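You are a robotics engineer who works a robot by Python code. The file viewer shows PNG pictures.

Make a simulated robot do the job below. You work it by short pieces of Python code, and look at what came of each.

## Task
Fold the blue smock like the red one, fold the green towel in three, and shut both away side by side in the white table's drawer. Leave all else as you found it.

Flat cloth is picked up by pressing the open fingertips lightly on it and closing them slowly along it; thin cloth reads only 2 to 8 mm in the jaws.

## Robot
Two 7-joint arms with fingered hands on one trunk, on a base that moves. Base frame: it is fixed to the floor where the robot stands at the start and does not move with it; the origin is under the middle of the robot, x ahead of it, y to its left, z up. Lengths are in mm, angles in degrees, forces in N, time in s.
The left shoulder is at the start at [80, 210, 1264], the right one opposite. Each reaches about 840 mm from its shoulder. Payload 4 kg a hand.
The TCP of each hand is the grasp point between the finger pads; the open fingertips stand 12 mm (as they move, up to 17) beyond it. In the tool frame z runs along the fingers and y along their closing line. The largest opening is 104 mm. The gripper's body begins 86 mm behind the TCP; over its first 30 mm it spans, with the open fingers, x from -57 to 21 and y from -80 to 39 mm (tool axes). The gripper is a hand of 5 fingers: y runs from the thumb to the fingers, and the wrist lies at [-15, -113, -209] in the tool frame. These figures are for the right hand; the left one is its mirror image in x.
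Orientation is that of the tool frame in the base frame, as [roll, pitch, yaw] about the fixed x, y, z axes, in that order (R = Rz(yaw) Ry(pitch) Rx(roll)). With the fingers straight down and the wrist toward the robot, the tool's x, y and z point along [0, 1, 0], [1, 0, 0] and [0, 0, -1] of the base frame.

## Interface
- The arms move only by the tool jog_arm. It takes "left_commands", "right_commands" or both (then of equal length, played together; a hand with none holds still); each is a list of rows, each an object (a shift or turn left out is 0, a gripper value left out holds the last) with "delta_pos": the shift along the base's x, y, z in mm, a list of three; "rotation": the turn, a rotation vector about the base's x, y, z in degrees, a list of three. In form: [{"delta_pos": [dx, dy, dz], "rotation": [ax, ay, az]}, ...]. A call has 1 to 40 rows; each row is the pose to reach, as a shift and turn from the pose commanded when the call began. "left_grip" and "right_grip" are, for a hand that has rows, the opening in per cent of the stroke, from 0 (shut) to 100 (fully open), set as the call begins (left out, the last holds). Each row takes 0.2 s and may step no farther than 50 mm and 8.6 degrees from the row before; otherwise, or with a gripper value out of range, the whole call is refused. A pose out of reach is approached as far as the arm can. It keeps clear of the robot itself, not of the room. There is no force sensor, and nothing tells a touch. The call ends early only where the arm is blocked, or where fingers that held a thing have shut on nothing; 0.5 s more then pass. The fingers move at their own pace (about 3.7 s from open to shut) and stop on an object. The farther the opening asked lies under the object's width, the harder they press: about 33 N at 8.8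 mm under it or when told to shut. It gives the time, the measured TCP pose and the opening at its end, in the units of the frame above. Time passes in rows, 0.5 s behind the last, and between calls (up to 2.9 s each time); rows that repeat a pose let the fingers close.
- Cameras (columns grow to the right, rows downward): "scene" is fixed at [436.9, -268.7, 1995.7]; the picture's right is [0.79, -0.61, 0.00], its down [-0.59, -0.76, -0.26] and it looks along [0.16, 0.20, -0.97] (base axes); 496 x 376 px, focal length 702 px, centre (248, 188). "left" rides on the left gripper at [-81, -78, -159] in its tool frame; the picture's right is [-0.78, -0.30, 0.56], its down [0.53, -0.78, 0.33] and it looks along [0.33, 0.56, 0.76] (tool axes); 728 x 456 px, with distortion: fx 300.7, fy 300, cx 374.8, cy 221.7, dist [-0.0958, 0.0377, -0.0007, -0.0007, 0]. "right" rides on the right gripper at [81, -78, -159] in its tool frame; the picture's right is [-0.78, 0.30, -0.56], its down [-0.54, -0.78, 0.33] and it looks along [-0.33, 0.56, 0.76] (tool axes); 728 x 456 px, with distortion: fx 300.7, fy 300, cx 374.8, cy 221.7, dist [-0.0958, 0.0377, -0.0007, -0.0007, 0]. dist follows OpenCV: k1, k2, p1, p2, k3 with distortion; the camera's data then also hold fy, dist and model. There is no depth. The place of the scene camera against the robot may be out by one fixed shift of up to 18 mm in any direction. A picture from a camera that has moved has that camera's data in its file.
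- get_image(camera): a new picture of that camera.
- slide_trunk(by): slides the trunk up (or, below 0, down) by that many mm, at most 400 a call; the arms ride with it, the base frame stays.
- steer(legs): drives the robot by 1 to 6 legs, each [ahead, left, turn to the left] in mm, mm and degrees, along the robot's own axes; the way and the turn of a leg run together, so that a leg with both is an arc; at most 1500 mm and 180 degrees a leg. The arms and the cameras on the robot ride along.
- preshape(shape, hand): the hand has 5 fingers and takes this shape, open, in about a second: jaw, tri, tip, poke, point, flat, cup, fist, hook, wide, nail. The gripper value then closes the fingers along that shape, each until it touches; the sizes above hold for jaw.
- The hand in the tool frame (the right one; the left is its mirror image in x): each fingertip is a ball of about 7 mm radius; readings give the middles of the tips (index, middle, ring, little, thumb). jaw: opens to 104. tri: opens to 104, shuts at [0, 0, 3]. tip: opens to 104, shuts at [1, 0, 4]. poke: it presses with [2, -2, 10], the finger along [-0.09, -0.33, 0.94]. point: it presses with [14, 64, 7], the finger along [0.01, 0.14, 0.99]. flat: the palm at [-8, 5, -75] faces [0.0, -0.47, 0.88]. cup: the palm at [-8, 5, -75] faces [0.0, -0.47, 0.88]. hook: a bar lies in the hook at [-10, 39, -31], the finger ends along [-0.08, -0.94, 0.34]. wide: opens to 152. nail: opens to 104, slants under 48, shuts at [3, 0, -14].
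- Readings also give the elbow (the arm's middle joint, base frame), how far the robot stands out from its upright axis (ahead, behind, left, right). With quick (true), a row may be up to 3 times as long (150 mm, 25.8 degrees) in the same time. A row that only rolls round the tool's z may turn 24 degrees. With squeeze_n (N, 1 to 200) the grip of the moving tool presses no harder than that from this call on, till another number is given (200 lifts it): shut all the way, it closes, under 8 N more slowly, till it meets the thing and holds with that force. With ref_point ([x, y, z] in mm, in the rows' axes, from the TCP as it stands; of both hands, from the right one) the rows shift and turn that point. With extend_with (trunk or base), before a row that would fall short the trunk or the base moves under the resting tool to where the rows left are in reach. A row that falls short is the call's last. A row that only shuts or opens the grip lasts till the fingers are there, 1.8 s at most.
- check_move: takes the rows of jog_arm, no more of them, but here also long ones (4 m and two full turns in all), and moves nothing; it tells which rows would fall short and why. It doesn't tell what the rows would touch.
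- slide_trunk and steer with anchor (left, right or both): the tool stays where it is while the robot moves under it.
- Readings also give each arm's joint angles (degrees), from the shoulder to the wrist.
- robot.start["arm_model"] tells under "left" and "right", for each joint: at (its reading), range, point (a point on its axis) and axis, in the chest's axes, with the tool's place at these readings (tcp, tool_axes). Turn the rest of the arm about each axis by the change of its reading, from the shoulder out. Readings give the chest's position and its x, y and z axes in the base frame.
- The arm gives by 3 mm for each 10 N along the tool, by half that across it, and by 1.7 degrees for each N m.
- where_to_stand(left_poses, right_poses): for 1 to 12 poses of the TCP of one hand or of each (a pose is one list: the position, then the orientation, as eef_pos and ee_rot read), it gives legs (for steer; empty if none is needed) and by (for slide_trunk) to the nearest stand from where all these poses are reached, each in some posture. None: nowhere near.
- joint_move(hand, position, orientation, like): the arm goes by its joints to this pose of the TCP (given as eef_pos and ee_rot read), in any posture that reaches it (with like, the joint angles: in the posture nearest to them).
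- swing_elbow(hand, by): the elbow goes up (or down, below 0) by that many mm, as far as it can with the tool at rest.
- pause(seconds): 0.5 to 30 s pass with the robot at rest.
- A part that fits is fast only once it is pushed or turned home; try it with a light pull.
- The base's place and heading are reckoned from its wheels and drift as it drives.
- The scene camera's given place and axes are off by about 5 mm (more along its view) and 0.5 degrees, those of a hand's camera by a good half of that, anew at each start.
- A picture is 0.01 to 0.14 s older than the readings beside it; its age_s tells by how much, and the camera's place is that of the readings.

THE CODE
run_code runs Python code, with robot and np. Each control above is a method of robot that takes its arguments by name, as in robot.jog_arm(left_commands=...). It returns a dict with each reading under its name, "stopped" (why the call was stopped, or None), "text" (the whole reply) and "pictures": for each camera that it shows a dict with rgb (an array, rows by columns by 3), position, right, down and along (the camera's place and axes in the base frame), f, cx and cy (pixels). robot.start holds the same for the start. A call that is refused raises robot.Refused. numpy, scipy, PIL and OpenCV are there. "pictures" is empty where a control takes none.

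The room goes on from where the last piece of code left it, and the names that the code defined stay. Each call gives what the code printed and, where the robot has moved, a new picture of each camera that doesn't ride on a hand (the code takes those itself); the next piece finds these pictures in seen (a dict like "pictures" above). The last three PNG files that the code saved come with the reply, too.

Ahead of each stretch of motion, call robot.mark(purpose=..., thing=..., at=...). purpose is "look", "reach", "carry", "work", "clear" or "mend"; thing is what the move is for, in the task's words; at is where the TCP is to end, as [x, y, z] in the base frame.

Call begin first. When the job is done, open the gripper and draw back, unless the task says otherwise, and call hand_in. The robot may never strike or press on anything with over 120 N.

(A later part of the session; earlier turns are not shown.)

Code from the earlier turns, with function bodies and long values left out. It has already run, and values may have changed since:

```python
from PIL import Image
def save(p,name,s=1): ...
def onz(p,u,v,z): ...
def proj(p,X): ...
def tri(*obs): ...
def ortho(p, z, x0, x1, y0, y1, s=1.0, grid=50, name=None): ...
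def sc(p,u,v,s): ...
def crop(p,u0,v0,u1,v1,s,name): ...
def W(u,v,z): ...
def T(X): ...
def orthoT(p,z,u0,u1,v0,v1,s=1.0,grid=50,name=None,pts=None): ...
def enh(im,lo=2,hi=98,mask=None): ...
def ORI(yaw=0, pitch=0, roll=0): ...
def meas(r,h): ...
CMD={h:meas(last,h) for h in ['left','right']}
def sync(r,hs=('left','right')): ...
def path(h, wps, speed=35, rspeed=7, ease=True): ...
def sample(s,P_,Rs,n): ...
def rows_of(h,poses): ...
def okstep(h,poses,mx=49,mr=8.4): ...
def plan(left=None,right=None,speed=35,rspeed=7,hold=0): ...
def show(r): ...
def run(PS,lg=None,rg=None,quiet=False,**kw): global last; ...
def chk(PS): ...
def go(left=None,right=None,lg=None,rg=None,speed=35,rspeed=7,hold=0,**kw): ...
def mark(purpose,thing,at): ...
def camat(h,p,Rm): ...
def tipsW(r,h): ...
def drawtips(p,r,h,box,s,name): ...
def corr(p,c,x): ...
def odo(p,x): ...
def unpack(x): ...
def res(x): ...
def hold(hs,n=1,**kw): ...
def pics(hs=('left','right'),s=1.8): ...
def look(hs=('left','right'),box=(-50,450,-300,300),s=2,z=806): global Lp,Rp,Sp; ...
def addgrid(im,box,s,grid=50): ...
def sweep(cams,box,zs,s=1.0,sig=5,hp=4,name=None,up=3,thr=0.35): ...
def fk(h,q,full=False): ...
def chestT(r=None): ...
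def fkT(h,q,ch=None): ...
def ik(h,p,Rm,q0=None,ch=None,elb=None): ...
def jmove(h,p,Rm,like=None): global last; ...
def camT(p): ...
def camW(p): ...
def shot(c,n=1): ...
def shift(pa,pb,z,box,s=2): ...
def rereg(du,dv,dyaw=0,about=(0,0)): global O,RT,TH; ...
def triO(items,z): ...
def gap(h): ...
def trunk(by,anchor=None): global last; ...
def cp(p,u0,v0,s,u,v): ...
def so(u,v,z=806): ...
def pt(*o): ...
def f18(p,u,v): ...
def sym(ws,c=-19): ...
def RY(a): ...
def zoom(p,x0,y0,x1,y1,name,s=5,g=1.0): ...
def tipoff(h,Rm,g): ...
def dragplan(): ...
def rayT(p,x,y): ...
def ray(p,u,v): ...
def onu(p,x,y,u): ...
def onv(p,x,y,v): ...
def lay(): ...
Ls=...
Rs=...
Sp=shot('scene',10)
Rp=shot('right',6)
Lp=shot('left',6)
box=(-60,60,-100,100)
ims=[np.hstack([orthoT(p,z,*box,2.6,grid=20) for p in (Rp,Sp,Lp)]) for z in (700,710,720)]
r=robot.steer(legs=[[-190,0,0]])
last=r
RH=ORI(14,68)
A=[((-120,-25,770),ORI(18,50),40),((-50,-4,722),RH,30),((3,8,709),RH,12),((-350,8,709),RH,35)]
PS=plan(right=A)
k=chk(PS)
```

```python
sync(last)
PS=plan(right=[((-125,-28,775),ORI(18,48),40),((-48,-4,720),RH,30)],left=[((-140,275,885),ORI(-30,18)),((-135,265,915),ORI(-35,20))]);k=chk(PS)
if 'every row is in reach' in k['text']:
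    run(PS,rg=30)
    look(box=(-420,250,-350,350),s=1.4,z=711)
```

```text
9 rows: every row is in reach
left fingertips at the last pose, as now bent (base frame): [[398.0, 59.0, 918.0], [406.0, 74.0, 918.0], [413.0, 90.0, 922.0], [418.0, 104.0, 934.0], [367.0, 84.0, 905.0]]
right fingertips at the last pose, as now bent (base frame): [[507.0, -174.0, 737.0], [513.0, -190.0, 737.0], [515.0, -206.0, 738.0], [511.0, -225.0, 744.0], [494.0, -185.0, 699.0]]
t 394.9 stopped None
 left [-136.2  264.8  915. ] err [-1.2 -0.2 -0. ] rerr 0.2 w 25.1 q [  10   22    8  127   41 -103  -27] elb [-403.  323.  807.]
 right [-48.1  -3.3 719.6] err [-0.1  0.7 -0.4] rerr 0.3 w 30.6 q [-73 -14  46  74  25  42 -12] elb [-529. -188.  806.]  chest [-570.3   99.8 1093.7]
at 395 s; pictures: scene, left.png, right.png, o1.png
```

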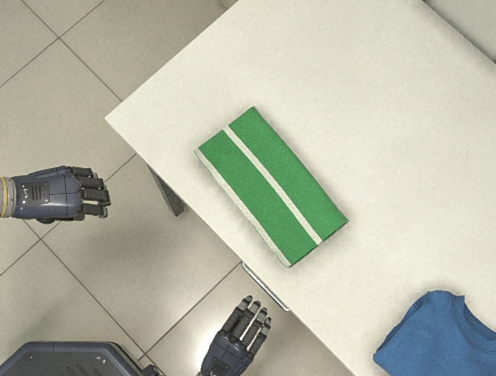

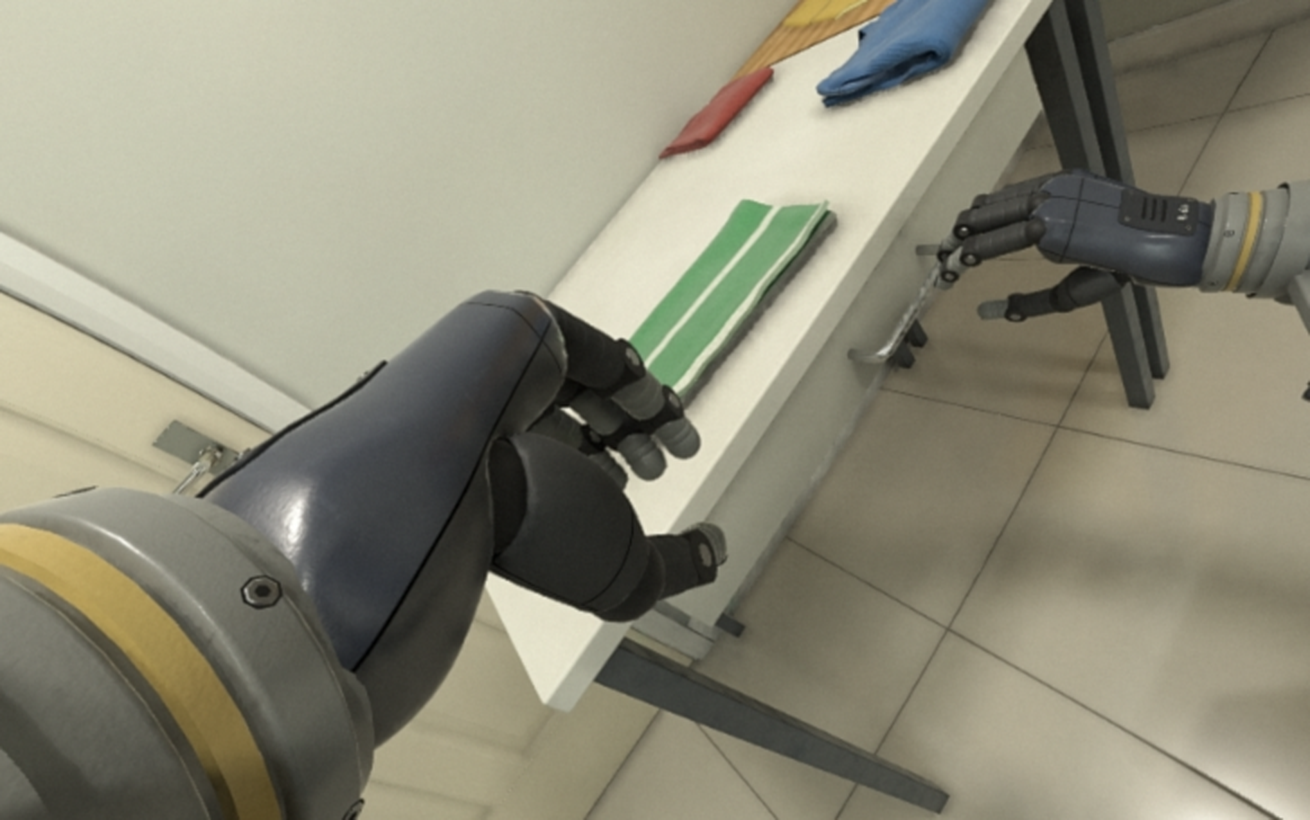

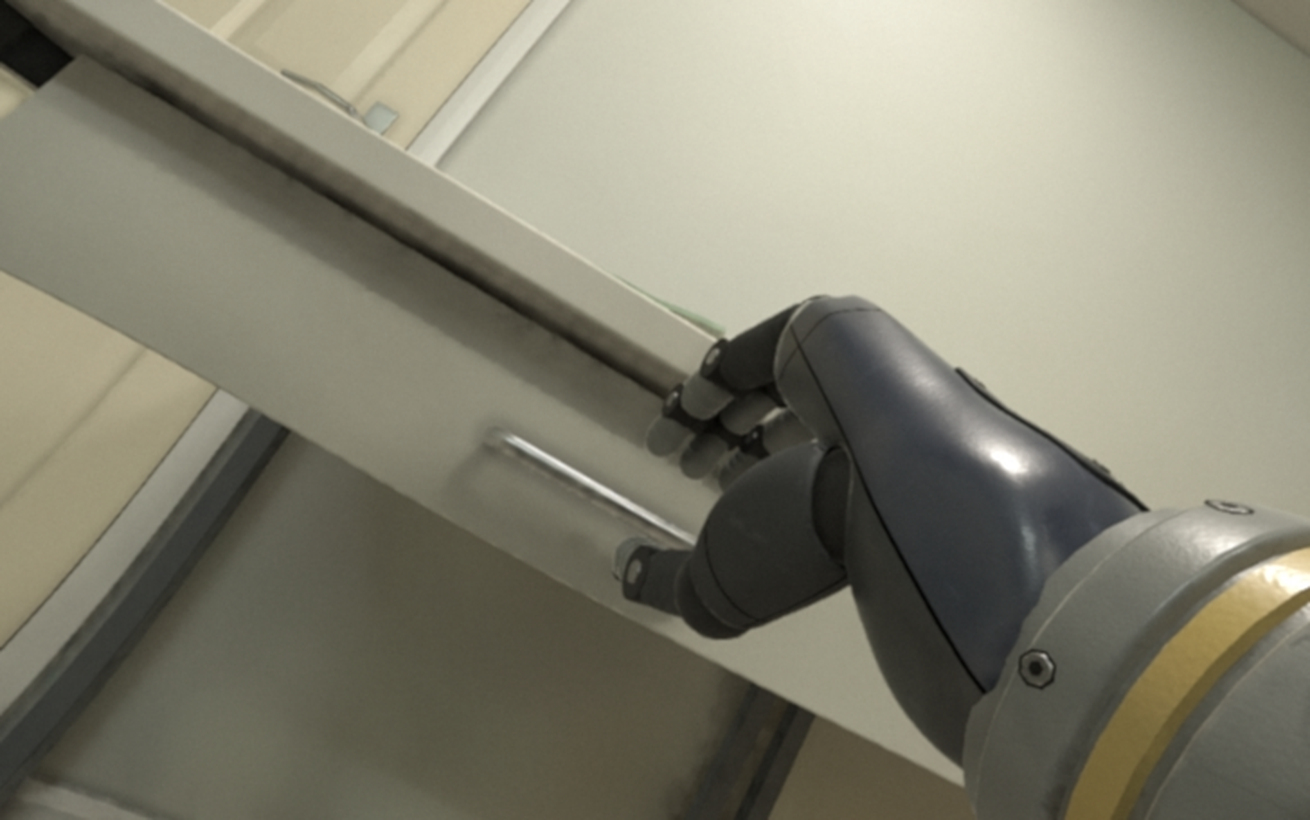

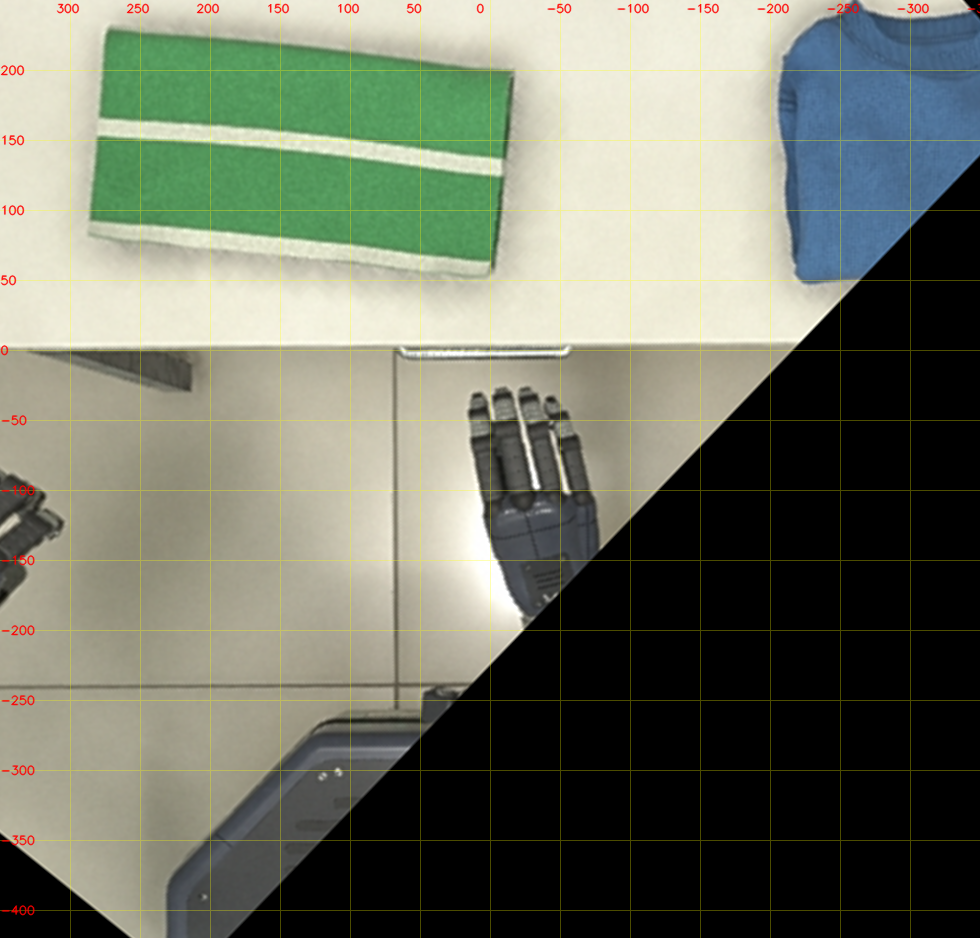

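```python
print(CMD)
show(last)
```

```text
{'left': (array([-135.,  265.,  915.]), array([[ 0.6,  0.8,  0.3],
       [ 0.8, -0.5, -0.2],
       [ 0. ,  0.3, -0.9]])), 'right': (array([-48.,  -4., 720.]), array([[-0.2,  0.4,  0.9],
       [ 1. ,  0.1,  0.2],
       [ 0. ,  0.9, -0.4]]))}
t 394.9 stopped None
 left [-136.2  264.8  915. ] err [-1.2 -0.2 -0. ] rerr 0.2 w 25.1 q [  10   22    8  127   41 -103  -27] elb [-403.  323.  807.]
 right [-48.1  -3.3 719.6] err [-0.1  0.7 -0.4] rerr 0.3 w 30.6 q [-73 -14  46  74  25  42 -12] elb [-529. -188.  806.]  chest [-570.3   99.8 1093.7]
at 395 s; pictures: none, as the robot has not moved
```

```python
look(box=(-150,600,-420,440),s=1.2)
print(T(last['right_eef_pos']))
```

```text
[-48.1  -3.3 719.6]
at 395 s; pictures: left.png, right.png, o1.png
```

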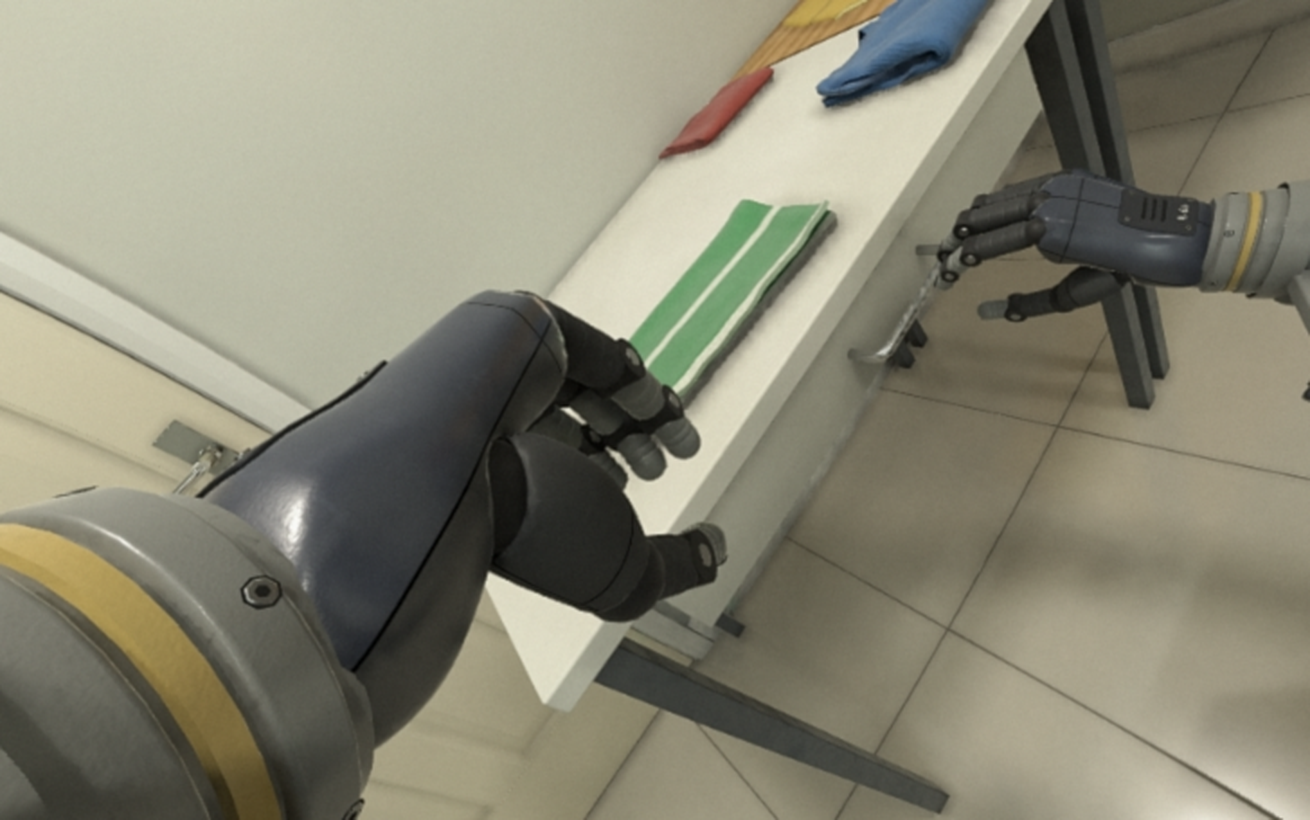

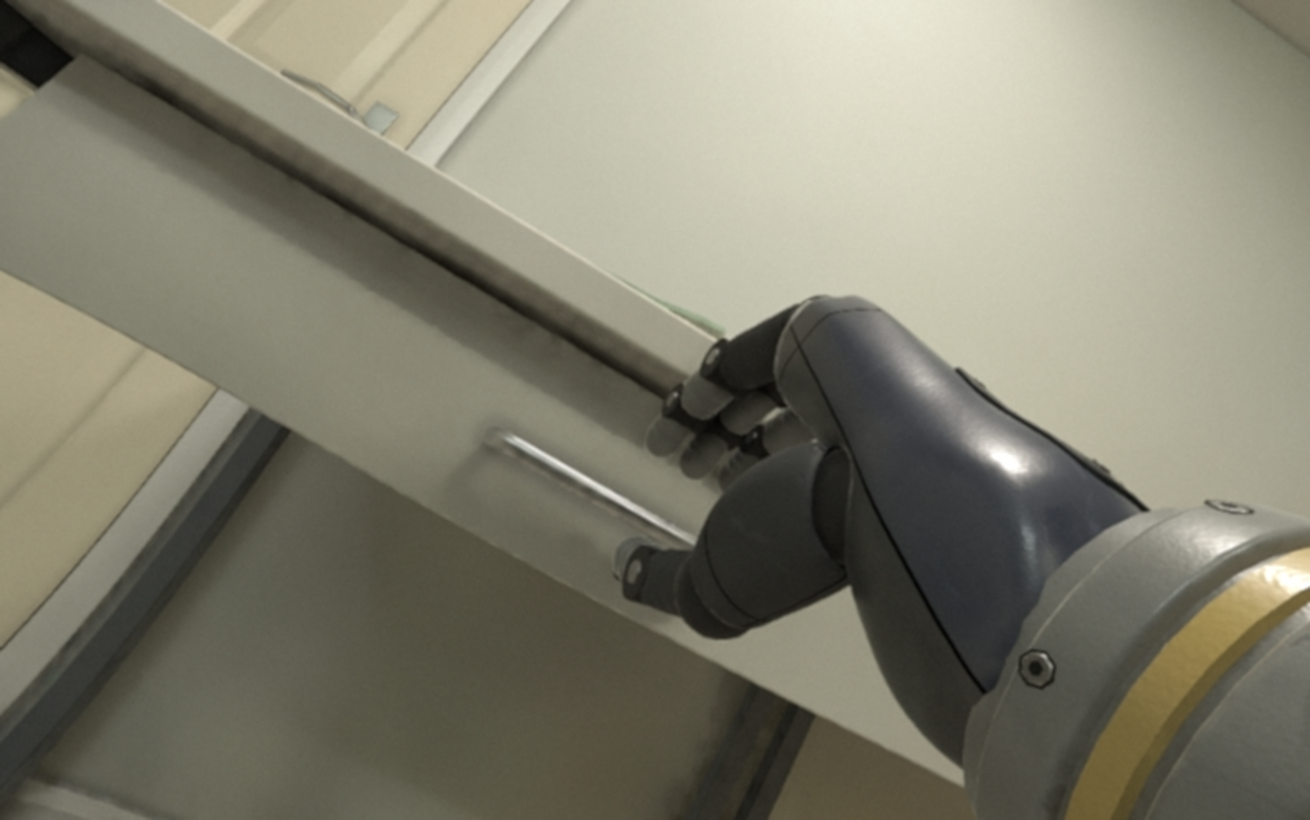

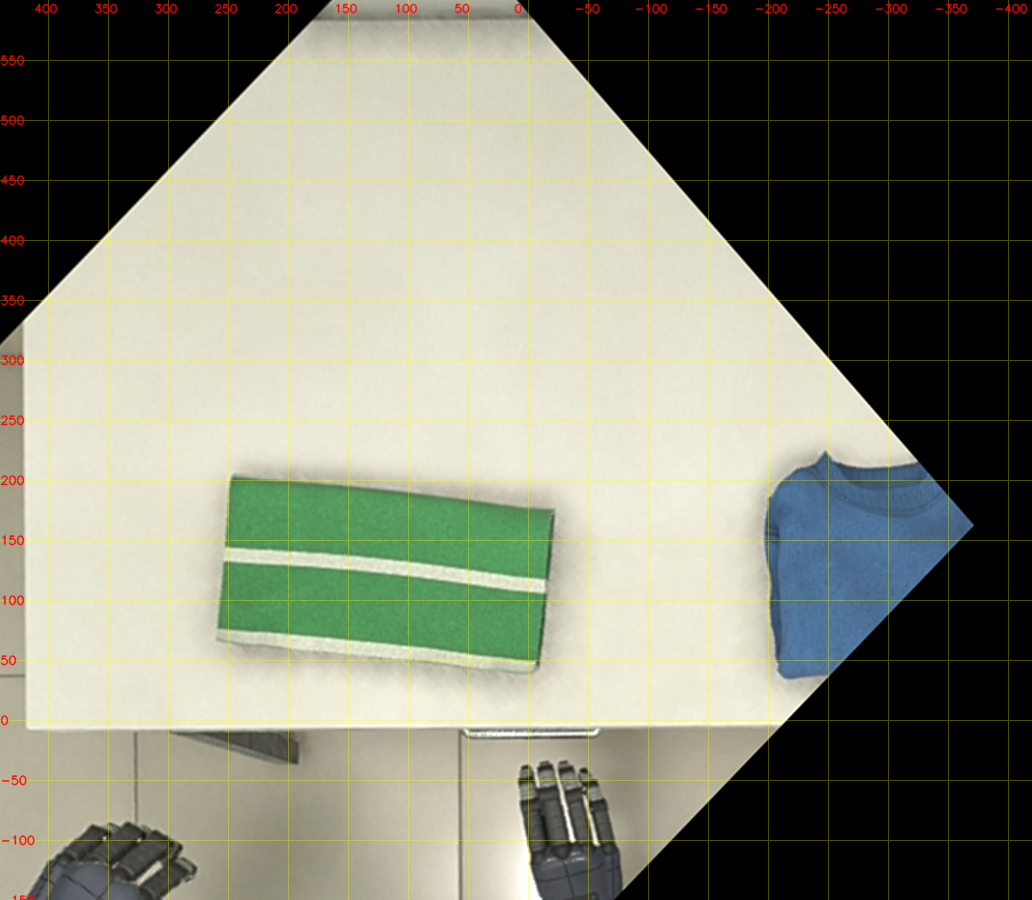

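```python
RH=ORI(14,68)
mark('reach','drawer handle',(3,8,709))
r=go(right=[((3,8,709),RH)],speed=18)
r=hold(['right'],1,rg=0,squeeze_n=25)
print(gap('right'))
look(box=(-150,600,-420,440),s=1.0)
```

```text
t 396.0 stopped None
 left [-135.6  265.2  914.4] err [-0.6  0.2 -0.6] rerr 0.2 w 25.1 q [  10   21    8  127   41 -103  -27] elb [-404.  323.  808.]
 right [  3.1   8.3 708.2] err [ 0.1  0.3 -0.8] rerr 0.2 w 30.6 q [-77   7  79  62 -24  43  16] elb [-503.  -73.  796.]  chest [-569.6  100.3 1094.1]
t 398.1 stopped None
 left [-135.1  264.8  914.4] err [-0.1 -0.2 -0.6] rerr 0.2 w 25.1 q [  10   21    8  128   41 -103  -27] elb [-403.  323.  807.]
 right [  3.6   8.  704.2] err [ 0.6 -0.  -4.8] rerr 0.3 w 0.8 q [-76   7  78  62 -25  43  16] elb [-501.  -72.  796.]  chest [-568.4  100.  1093.9]
5.8
at 398 s; pictures: scene, left.png, right.png, o1.png
```

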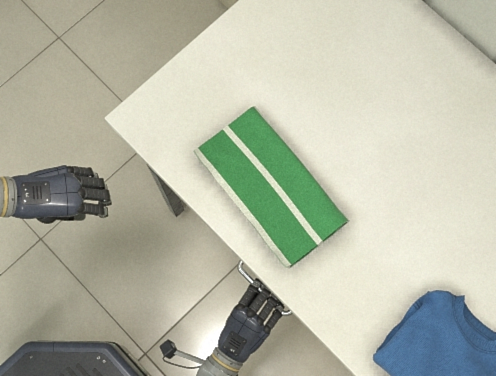

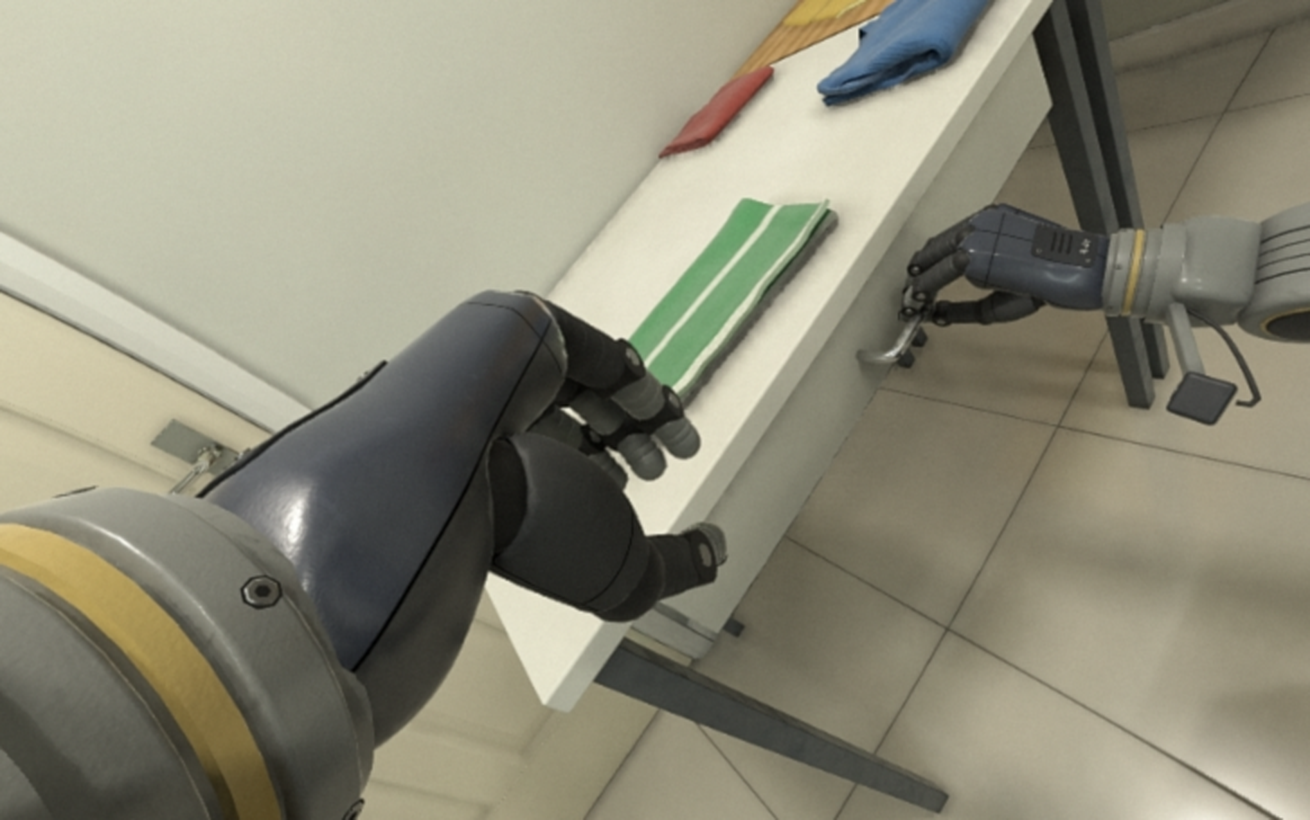

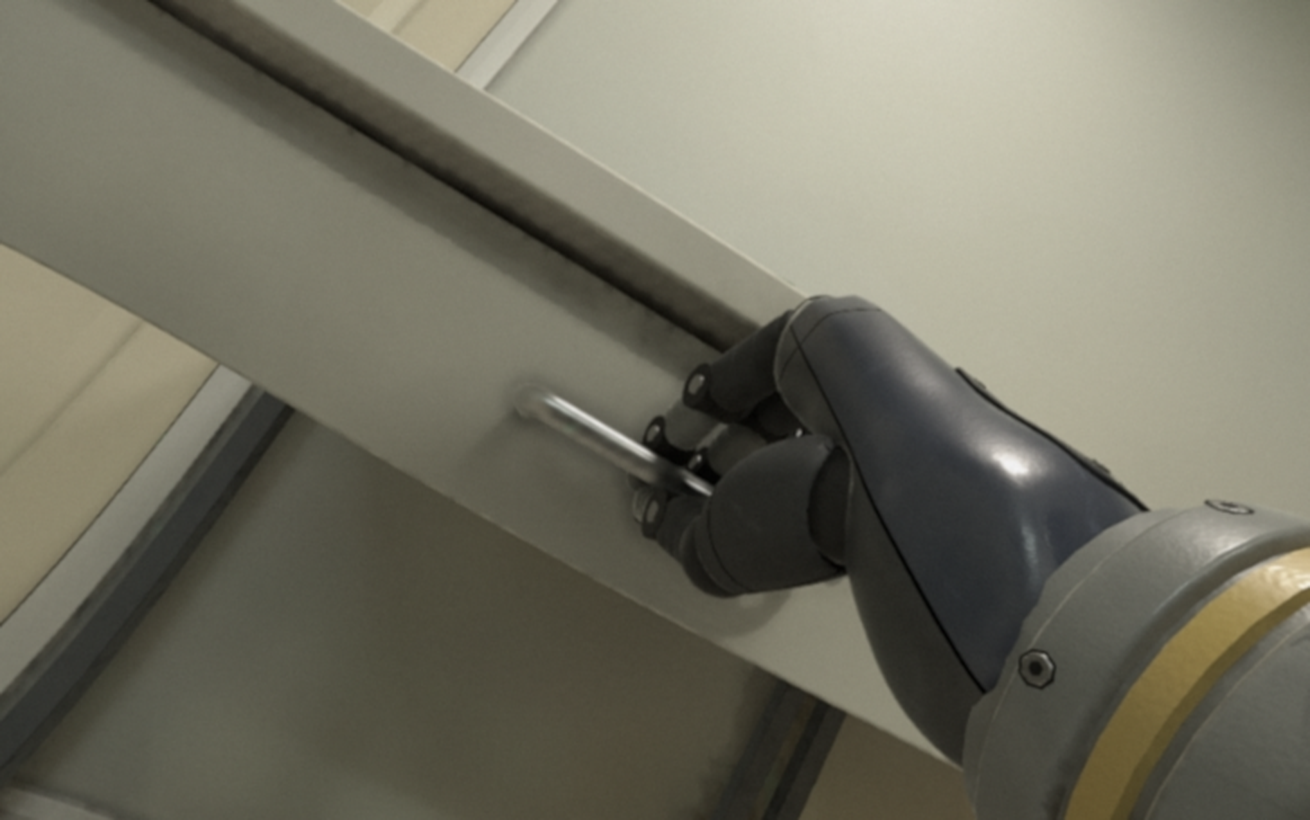

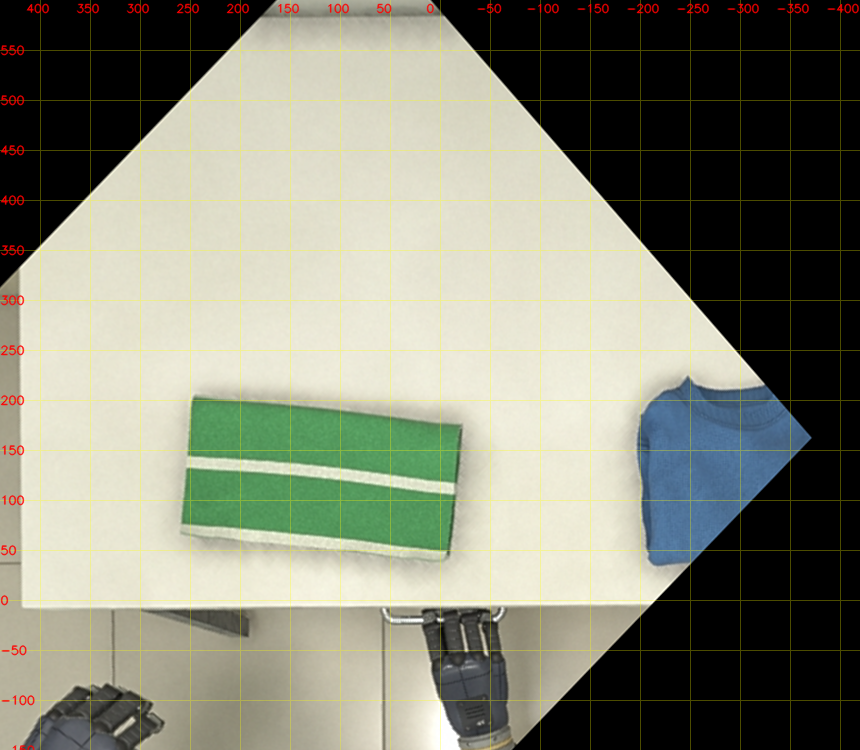

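```python
mark('work','drawer',(-220,8,705))
r=go(right=[((-15,8,705),RH,12),((-220,8,705),RH,26)])
print(gap('right'))
look(box=(-400,300,-420,440),s=1.2,z=775)
```

```text
t 400.8 stopped None
 left [-135.5  264.6  914.9] err [-0.5 -0.4 -0.1] rerr 0.2 w 25.1 q [  10   22    8  127   41 -104  -27] elb [-402.  323.  807.]
 right [-220.1    7.2  702.4] err [-0.1 -0.8 -2.6] rerr 0.2 w 0.0 q [-62 -33   4  83  48  68 -34] elb [-577. -270.  854.]  chest [-570.    99.4 1093.2]
1.7
at 401 s; pictures: scene, left.png, right.png, o1.png
```

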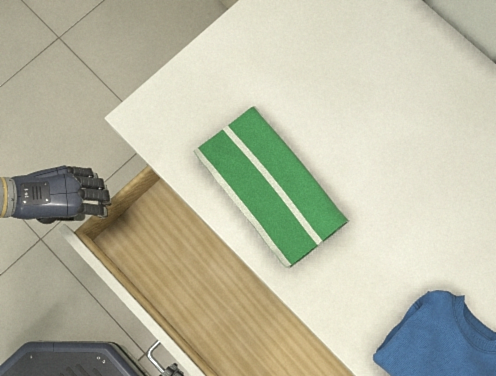

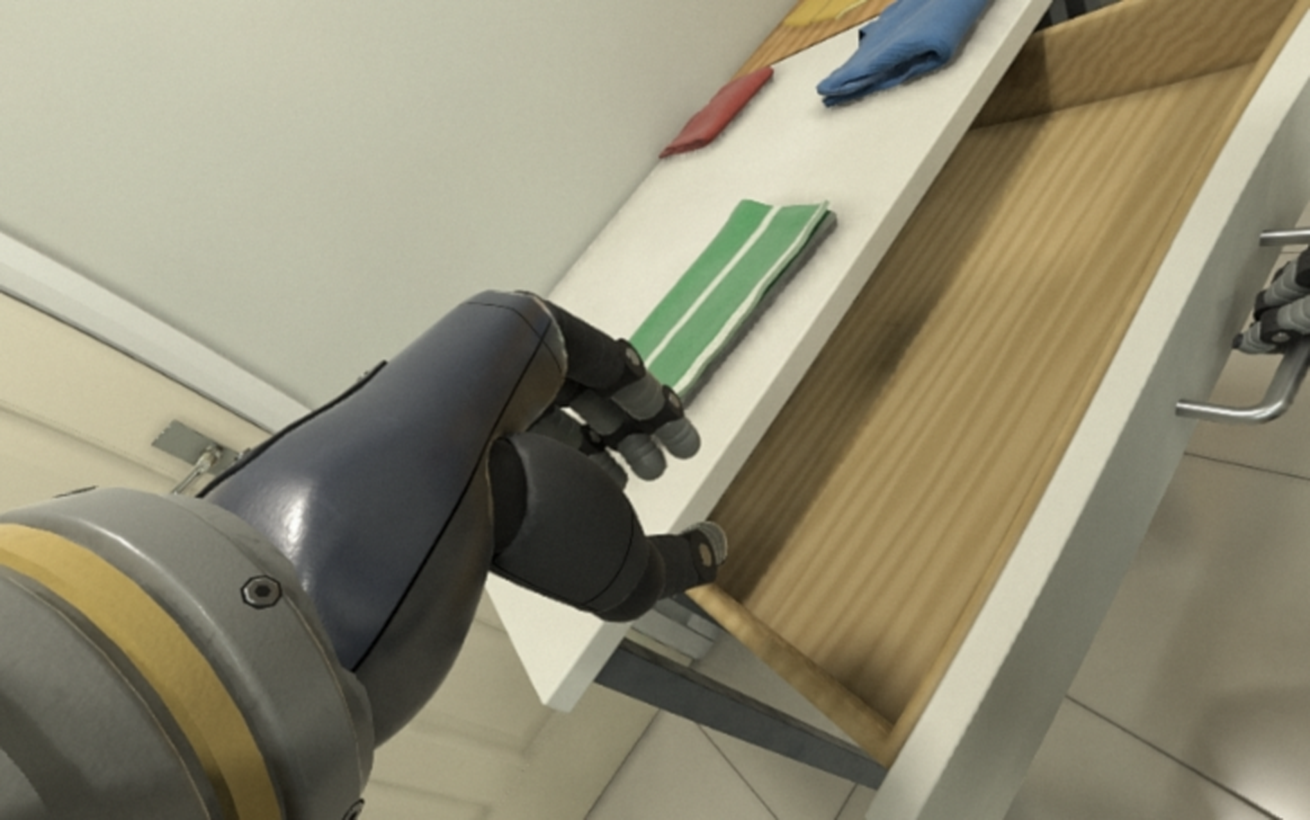

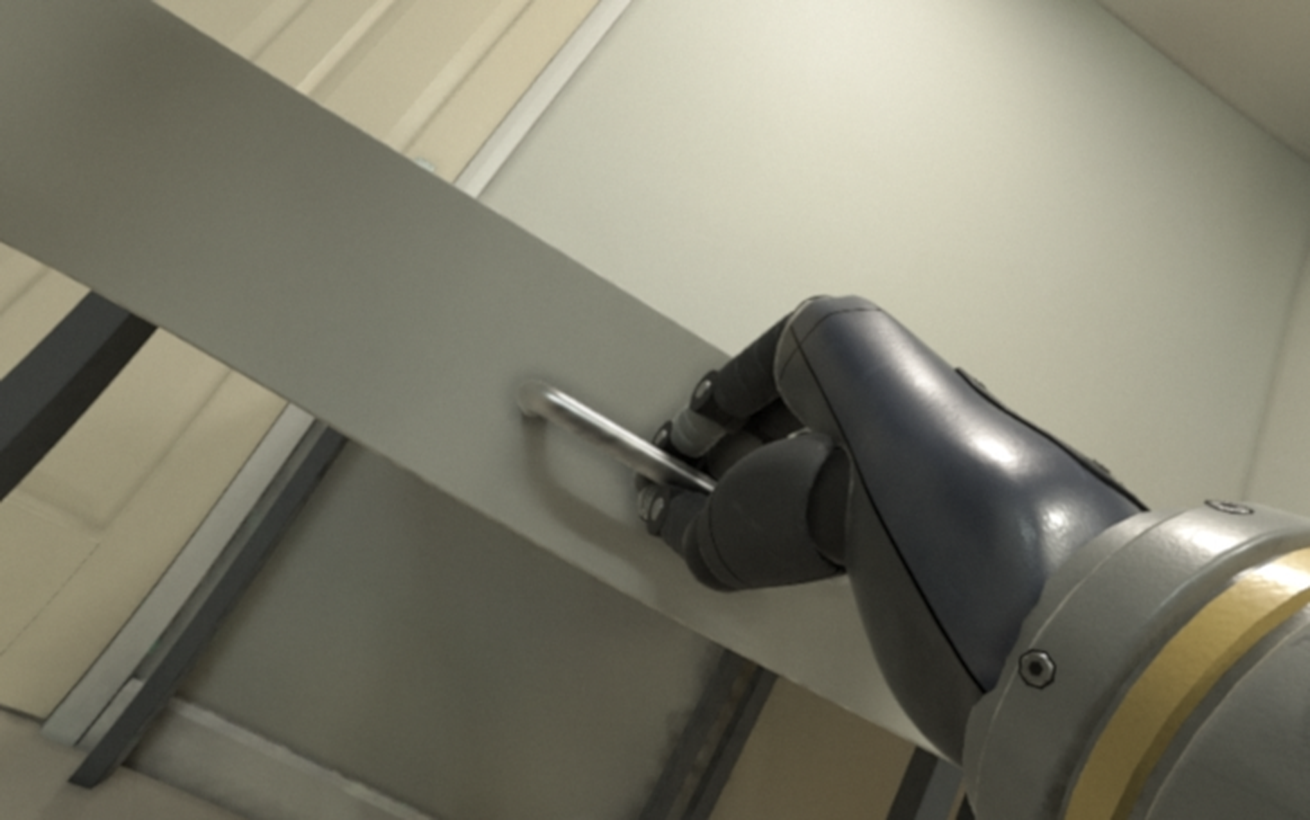

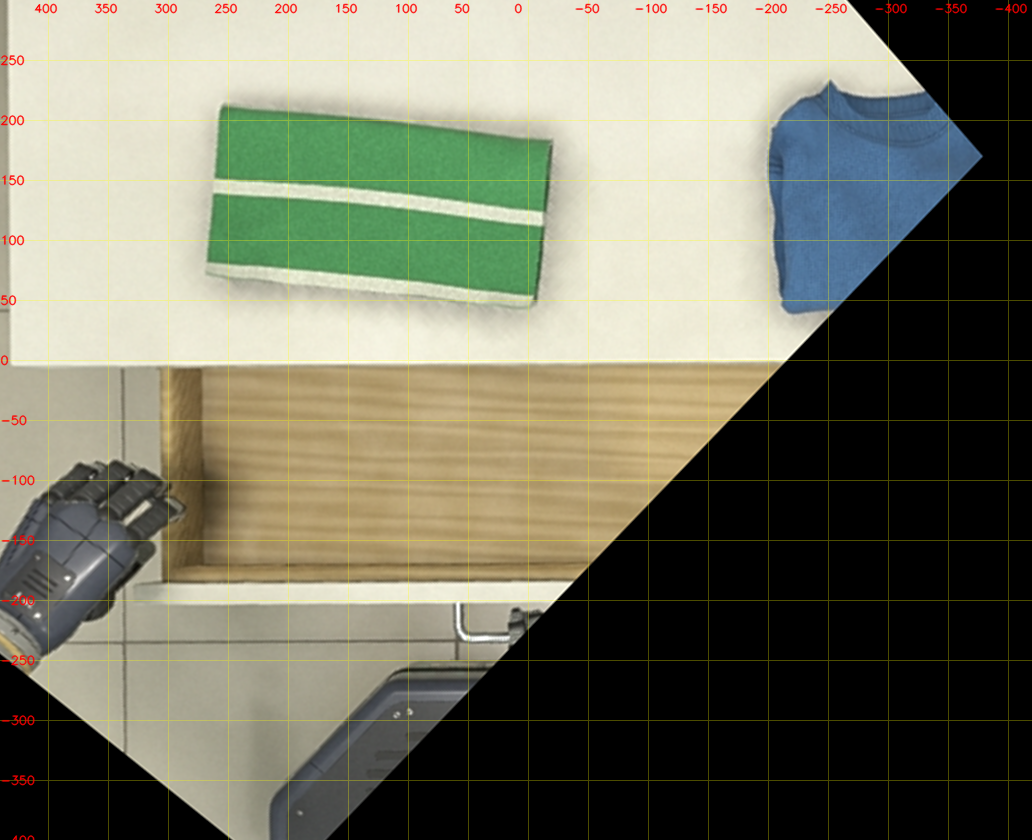

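```python
zoom(Sp,40,150,200,310,'z1.png',6,1.0)
zoom(Lp,520,0,728,130,'z2.png',5,1.0)
zoom(Lp,330,270,560,456,'z3.png',5,0.8)
```

```text
at 401 s; pictures: z1.png, z2.png, z3.png
```

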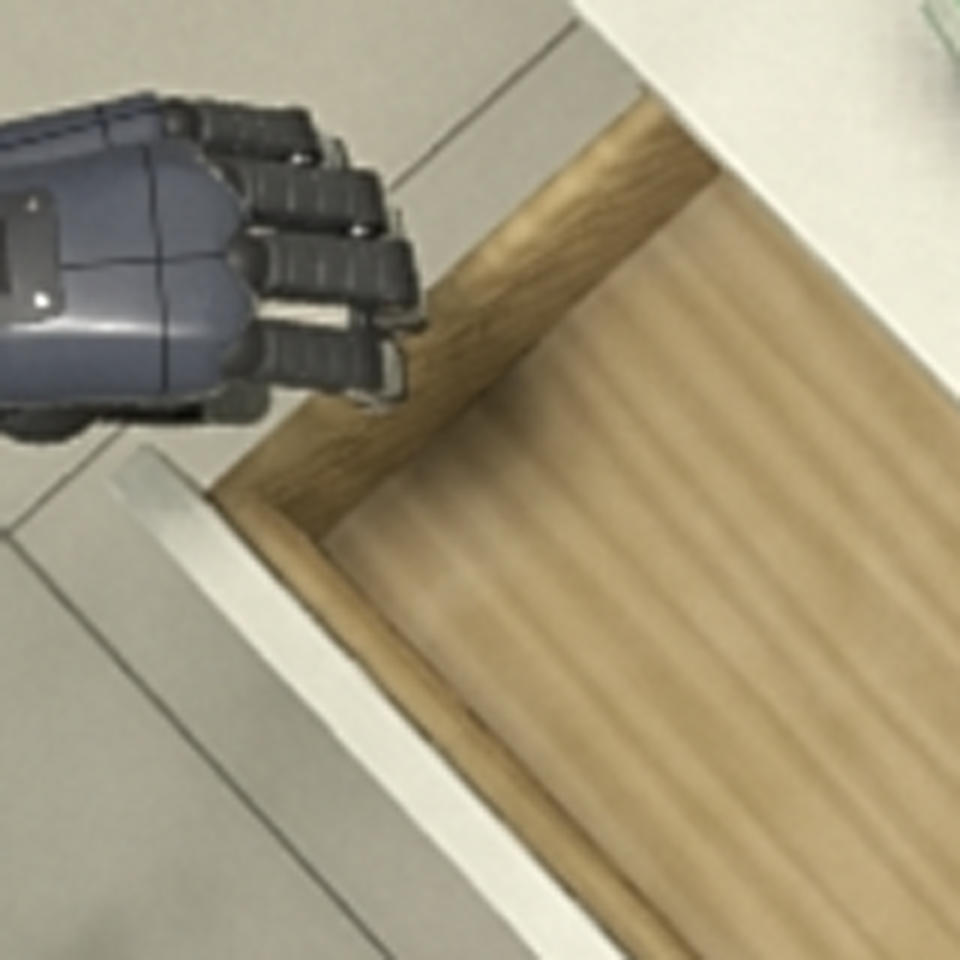

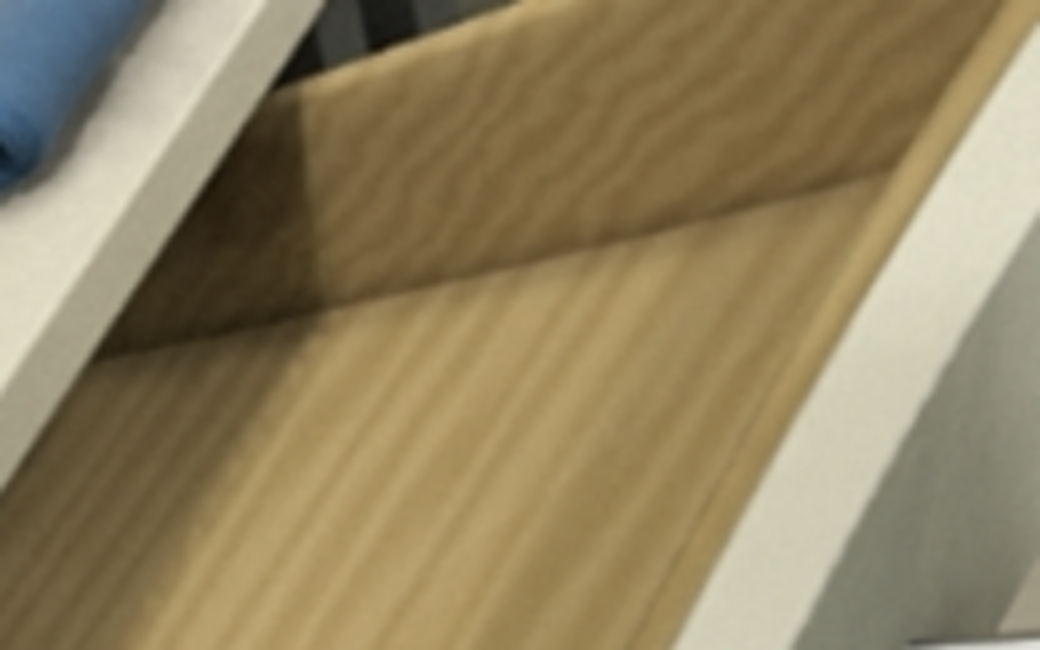

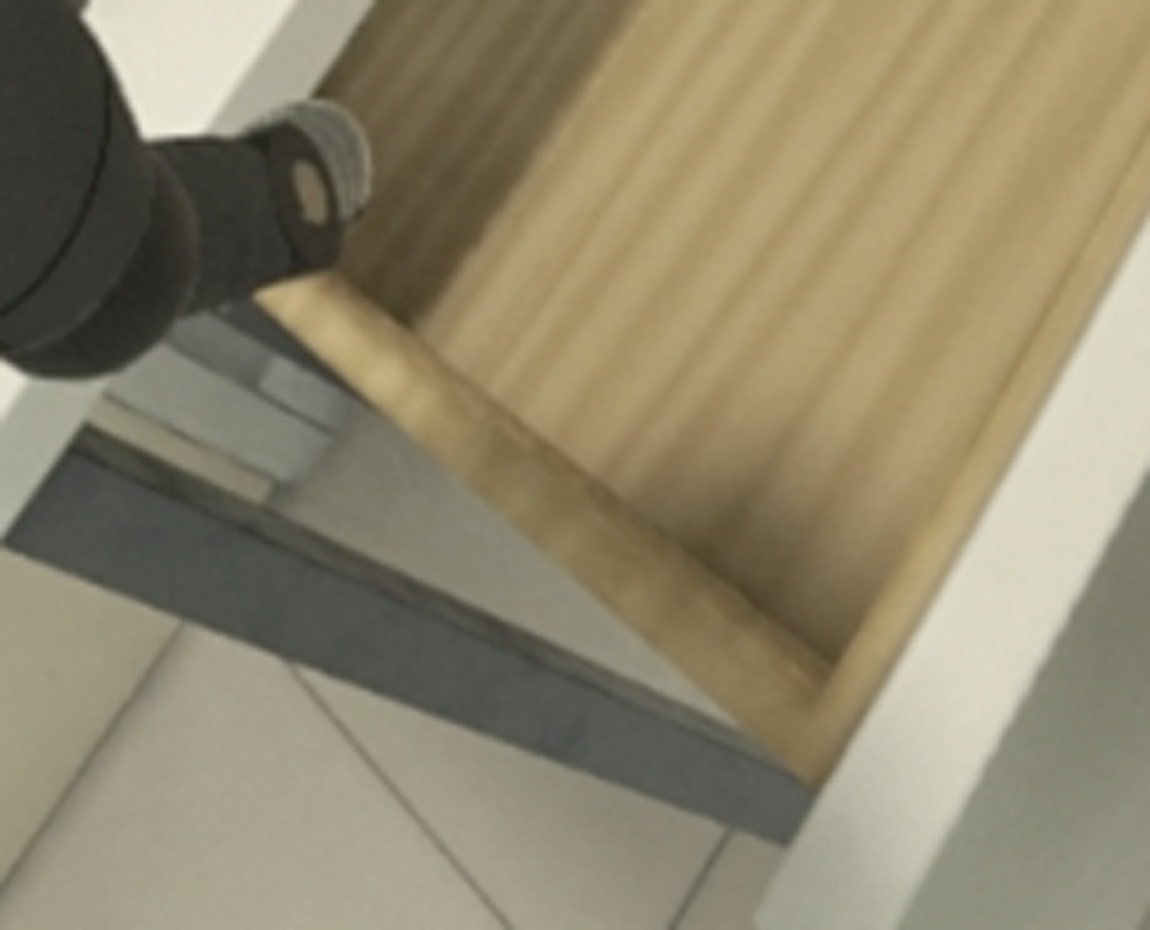

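```python
S1=lambda x,y:(Sp,40+x/6-0.5,150+y/6-0.5)
L2=lambda x,y:(Lp,520+x/5-0.5,0+y/5-0.5)
L3=lambda x,y:(Lp,330+x/5-0.5,270+y/5-0.5)
print('front panel top inner-left?');
pt(S1(150,445),L3(755,915))
print('box outer top corner'); pt(S1(210,492),L3(822,785))
print('box inner top corner'); pt(S1(255,492),L3(815,710))
for z in (650,660,670):
    print(z,'scene floor-left line',T(onz(*S1(325,538),z)).round(),T(onz(*S1(718,175),z)).round(),'| Lcam floor right line',T(onz(*L2(100,358),z)).round(),T(onz(*L2(890,172),z)).round(),'| Lcam floor-left',T(onz(*L3(835,665),z)).round(),T(onz(*L3(345,272),z)).round())
for z in (750,760,770):
    print(z,'right wall top',T(onz(*L2(280,97),z)).round(),T(onz(*L2(560,2),z)).round(), 'left wall inner top',T(onz(*S1(255,492),z)).round(),T(onz(*S1(660,108),z)).round())
print(T(Lp['position']),T(Sp['position']))
```

```text
front panel top inner-left?
[-186.6  327.6  774.9] [0.1, 0.1]
box outer top corner
[-183.   307.   768.2] [0.6, 0.6]
box inner top corner
[-173.6  299.5  761.7] [0.4, 0.4]
650 scene floor-left line [-171.  306.  650.] [  3. 309. 650.] | Lcam floor right line [ 134. -345.  650.] [-121. -346.  650.] | Lcam floor-left [-126.  299.  650.] [ 71. 298. 650.]
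660 scene floor-left line [-171.  303.  660.] [  2. 306. 660.] | Lcam floor right line [ 123. -329.  660.] [-126. -330.  660.] | Lcam floor-left [-130.  298.  660.] [ 62. 297. 660.]
670 scene floor-left line [-171.  300.  670.] [  1. 303. 670.] | Lcam floor right line [ 113. -313.  670.] [-130. -314.  670.] | Lcam floor-left [-134.  298.  670.] [ 52. 297. 670.]
750 right wall top [  23. -328.  750.] [ -59. -325.  750.] left wall inner top [-174.  303.  750.] [ -5. 308. 750.]
760 right wall top [  12. -307.  760.] [ -67. -304.  760.] left wall inner top [-174.  300.  760.] [ -6. 305. 760.]
770 right wall top [   2. -286.  770.] [ -75. -283.  770.] left wall inner top [-173.  297.  770.] [ -7. 302. 770.]
[-287.9  275.  1037.6] [-126.9  -84.2 2004. ]
at 401 s; pictures: none, as the robot has not moved
```

```python
PS=plan(right=[((-320,8,703.5),RH,14)]);k=chk(PS)
if 'every row is in reach' in k['text']:
    mark('work','drawer',(-320,8,703.5))
    r=run(PS,squeeze_n=14)
    print(gap('right'))
    look(box=(-400,300,-420,440),s=1.2,z=775)
```

```text
8 rows: every row is in reach
right fingertips at the last pose, as now bent (base frame): [[228.0, -191.0, 706.0], [231.0, -211.0, 700.0], [234.0, -226.0, 700.0], [231.0, -243.0, 711.0], [228.0, -200.0, 702.0]]
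t 402.9 stopped None
 left [-135.5  264.2  914.9] err [-0.5 -0.8 -0.1] rerr 0.2 w 25.1 q [  10   22    8  127   41 -103  -27] elb [-402.  323.  807.]
 right [-318.8    6.6  702.8] err [ 1.2 -1.4 -0.7] rerr 0.6 w 0.0 q [-57 -39 -15  83  48  84 -40] elb [-597. -284.  873.]  chest [-570.2   99.  1093.5]
1.8
at 403 s; pictures: scene, left.png, right.png, o1.png
```

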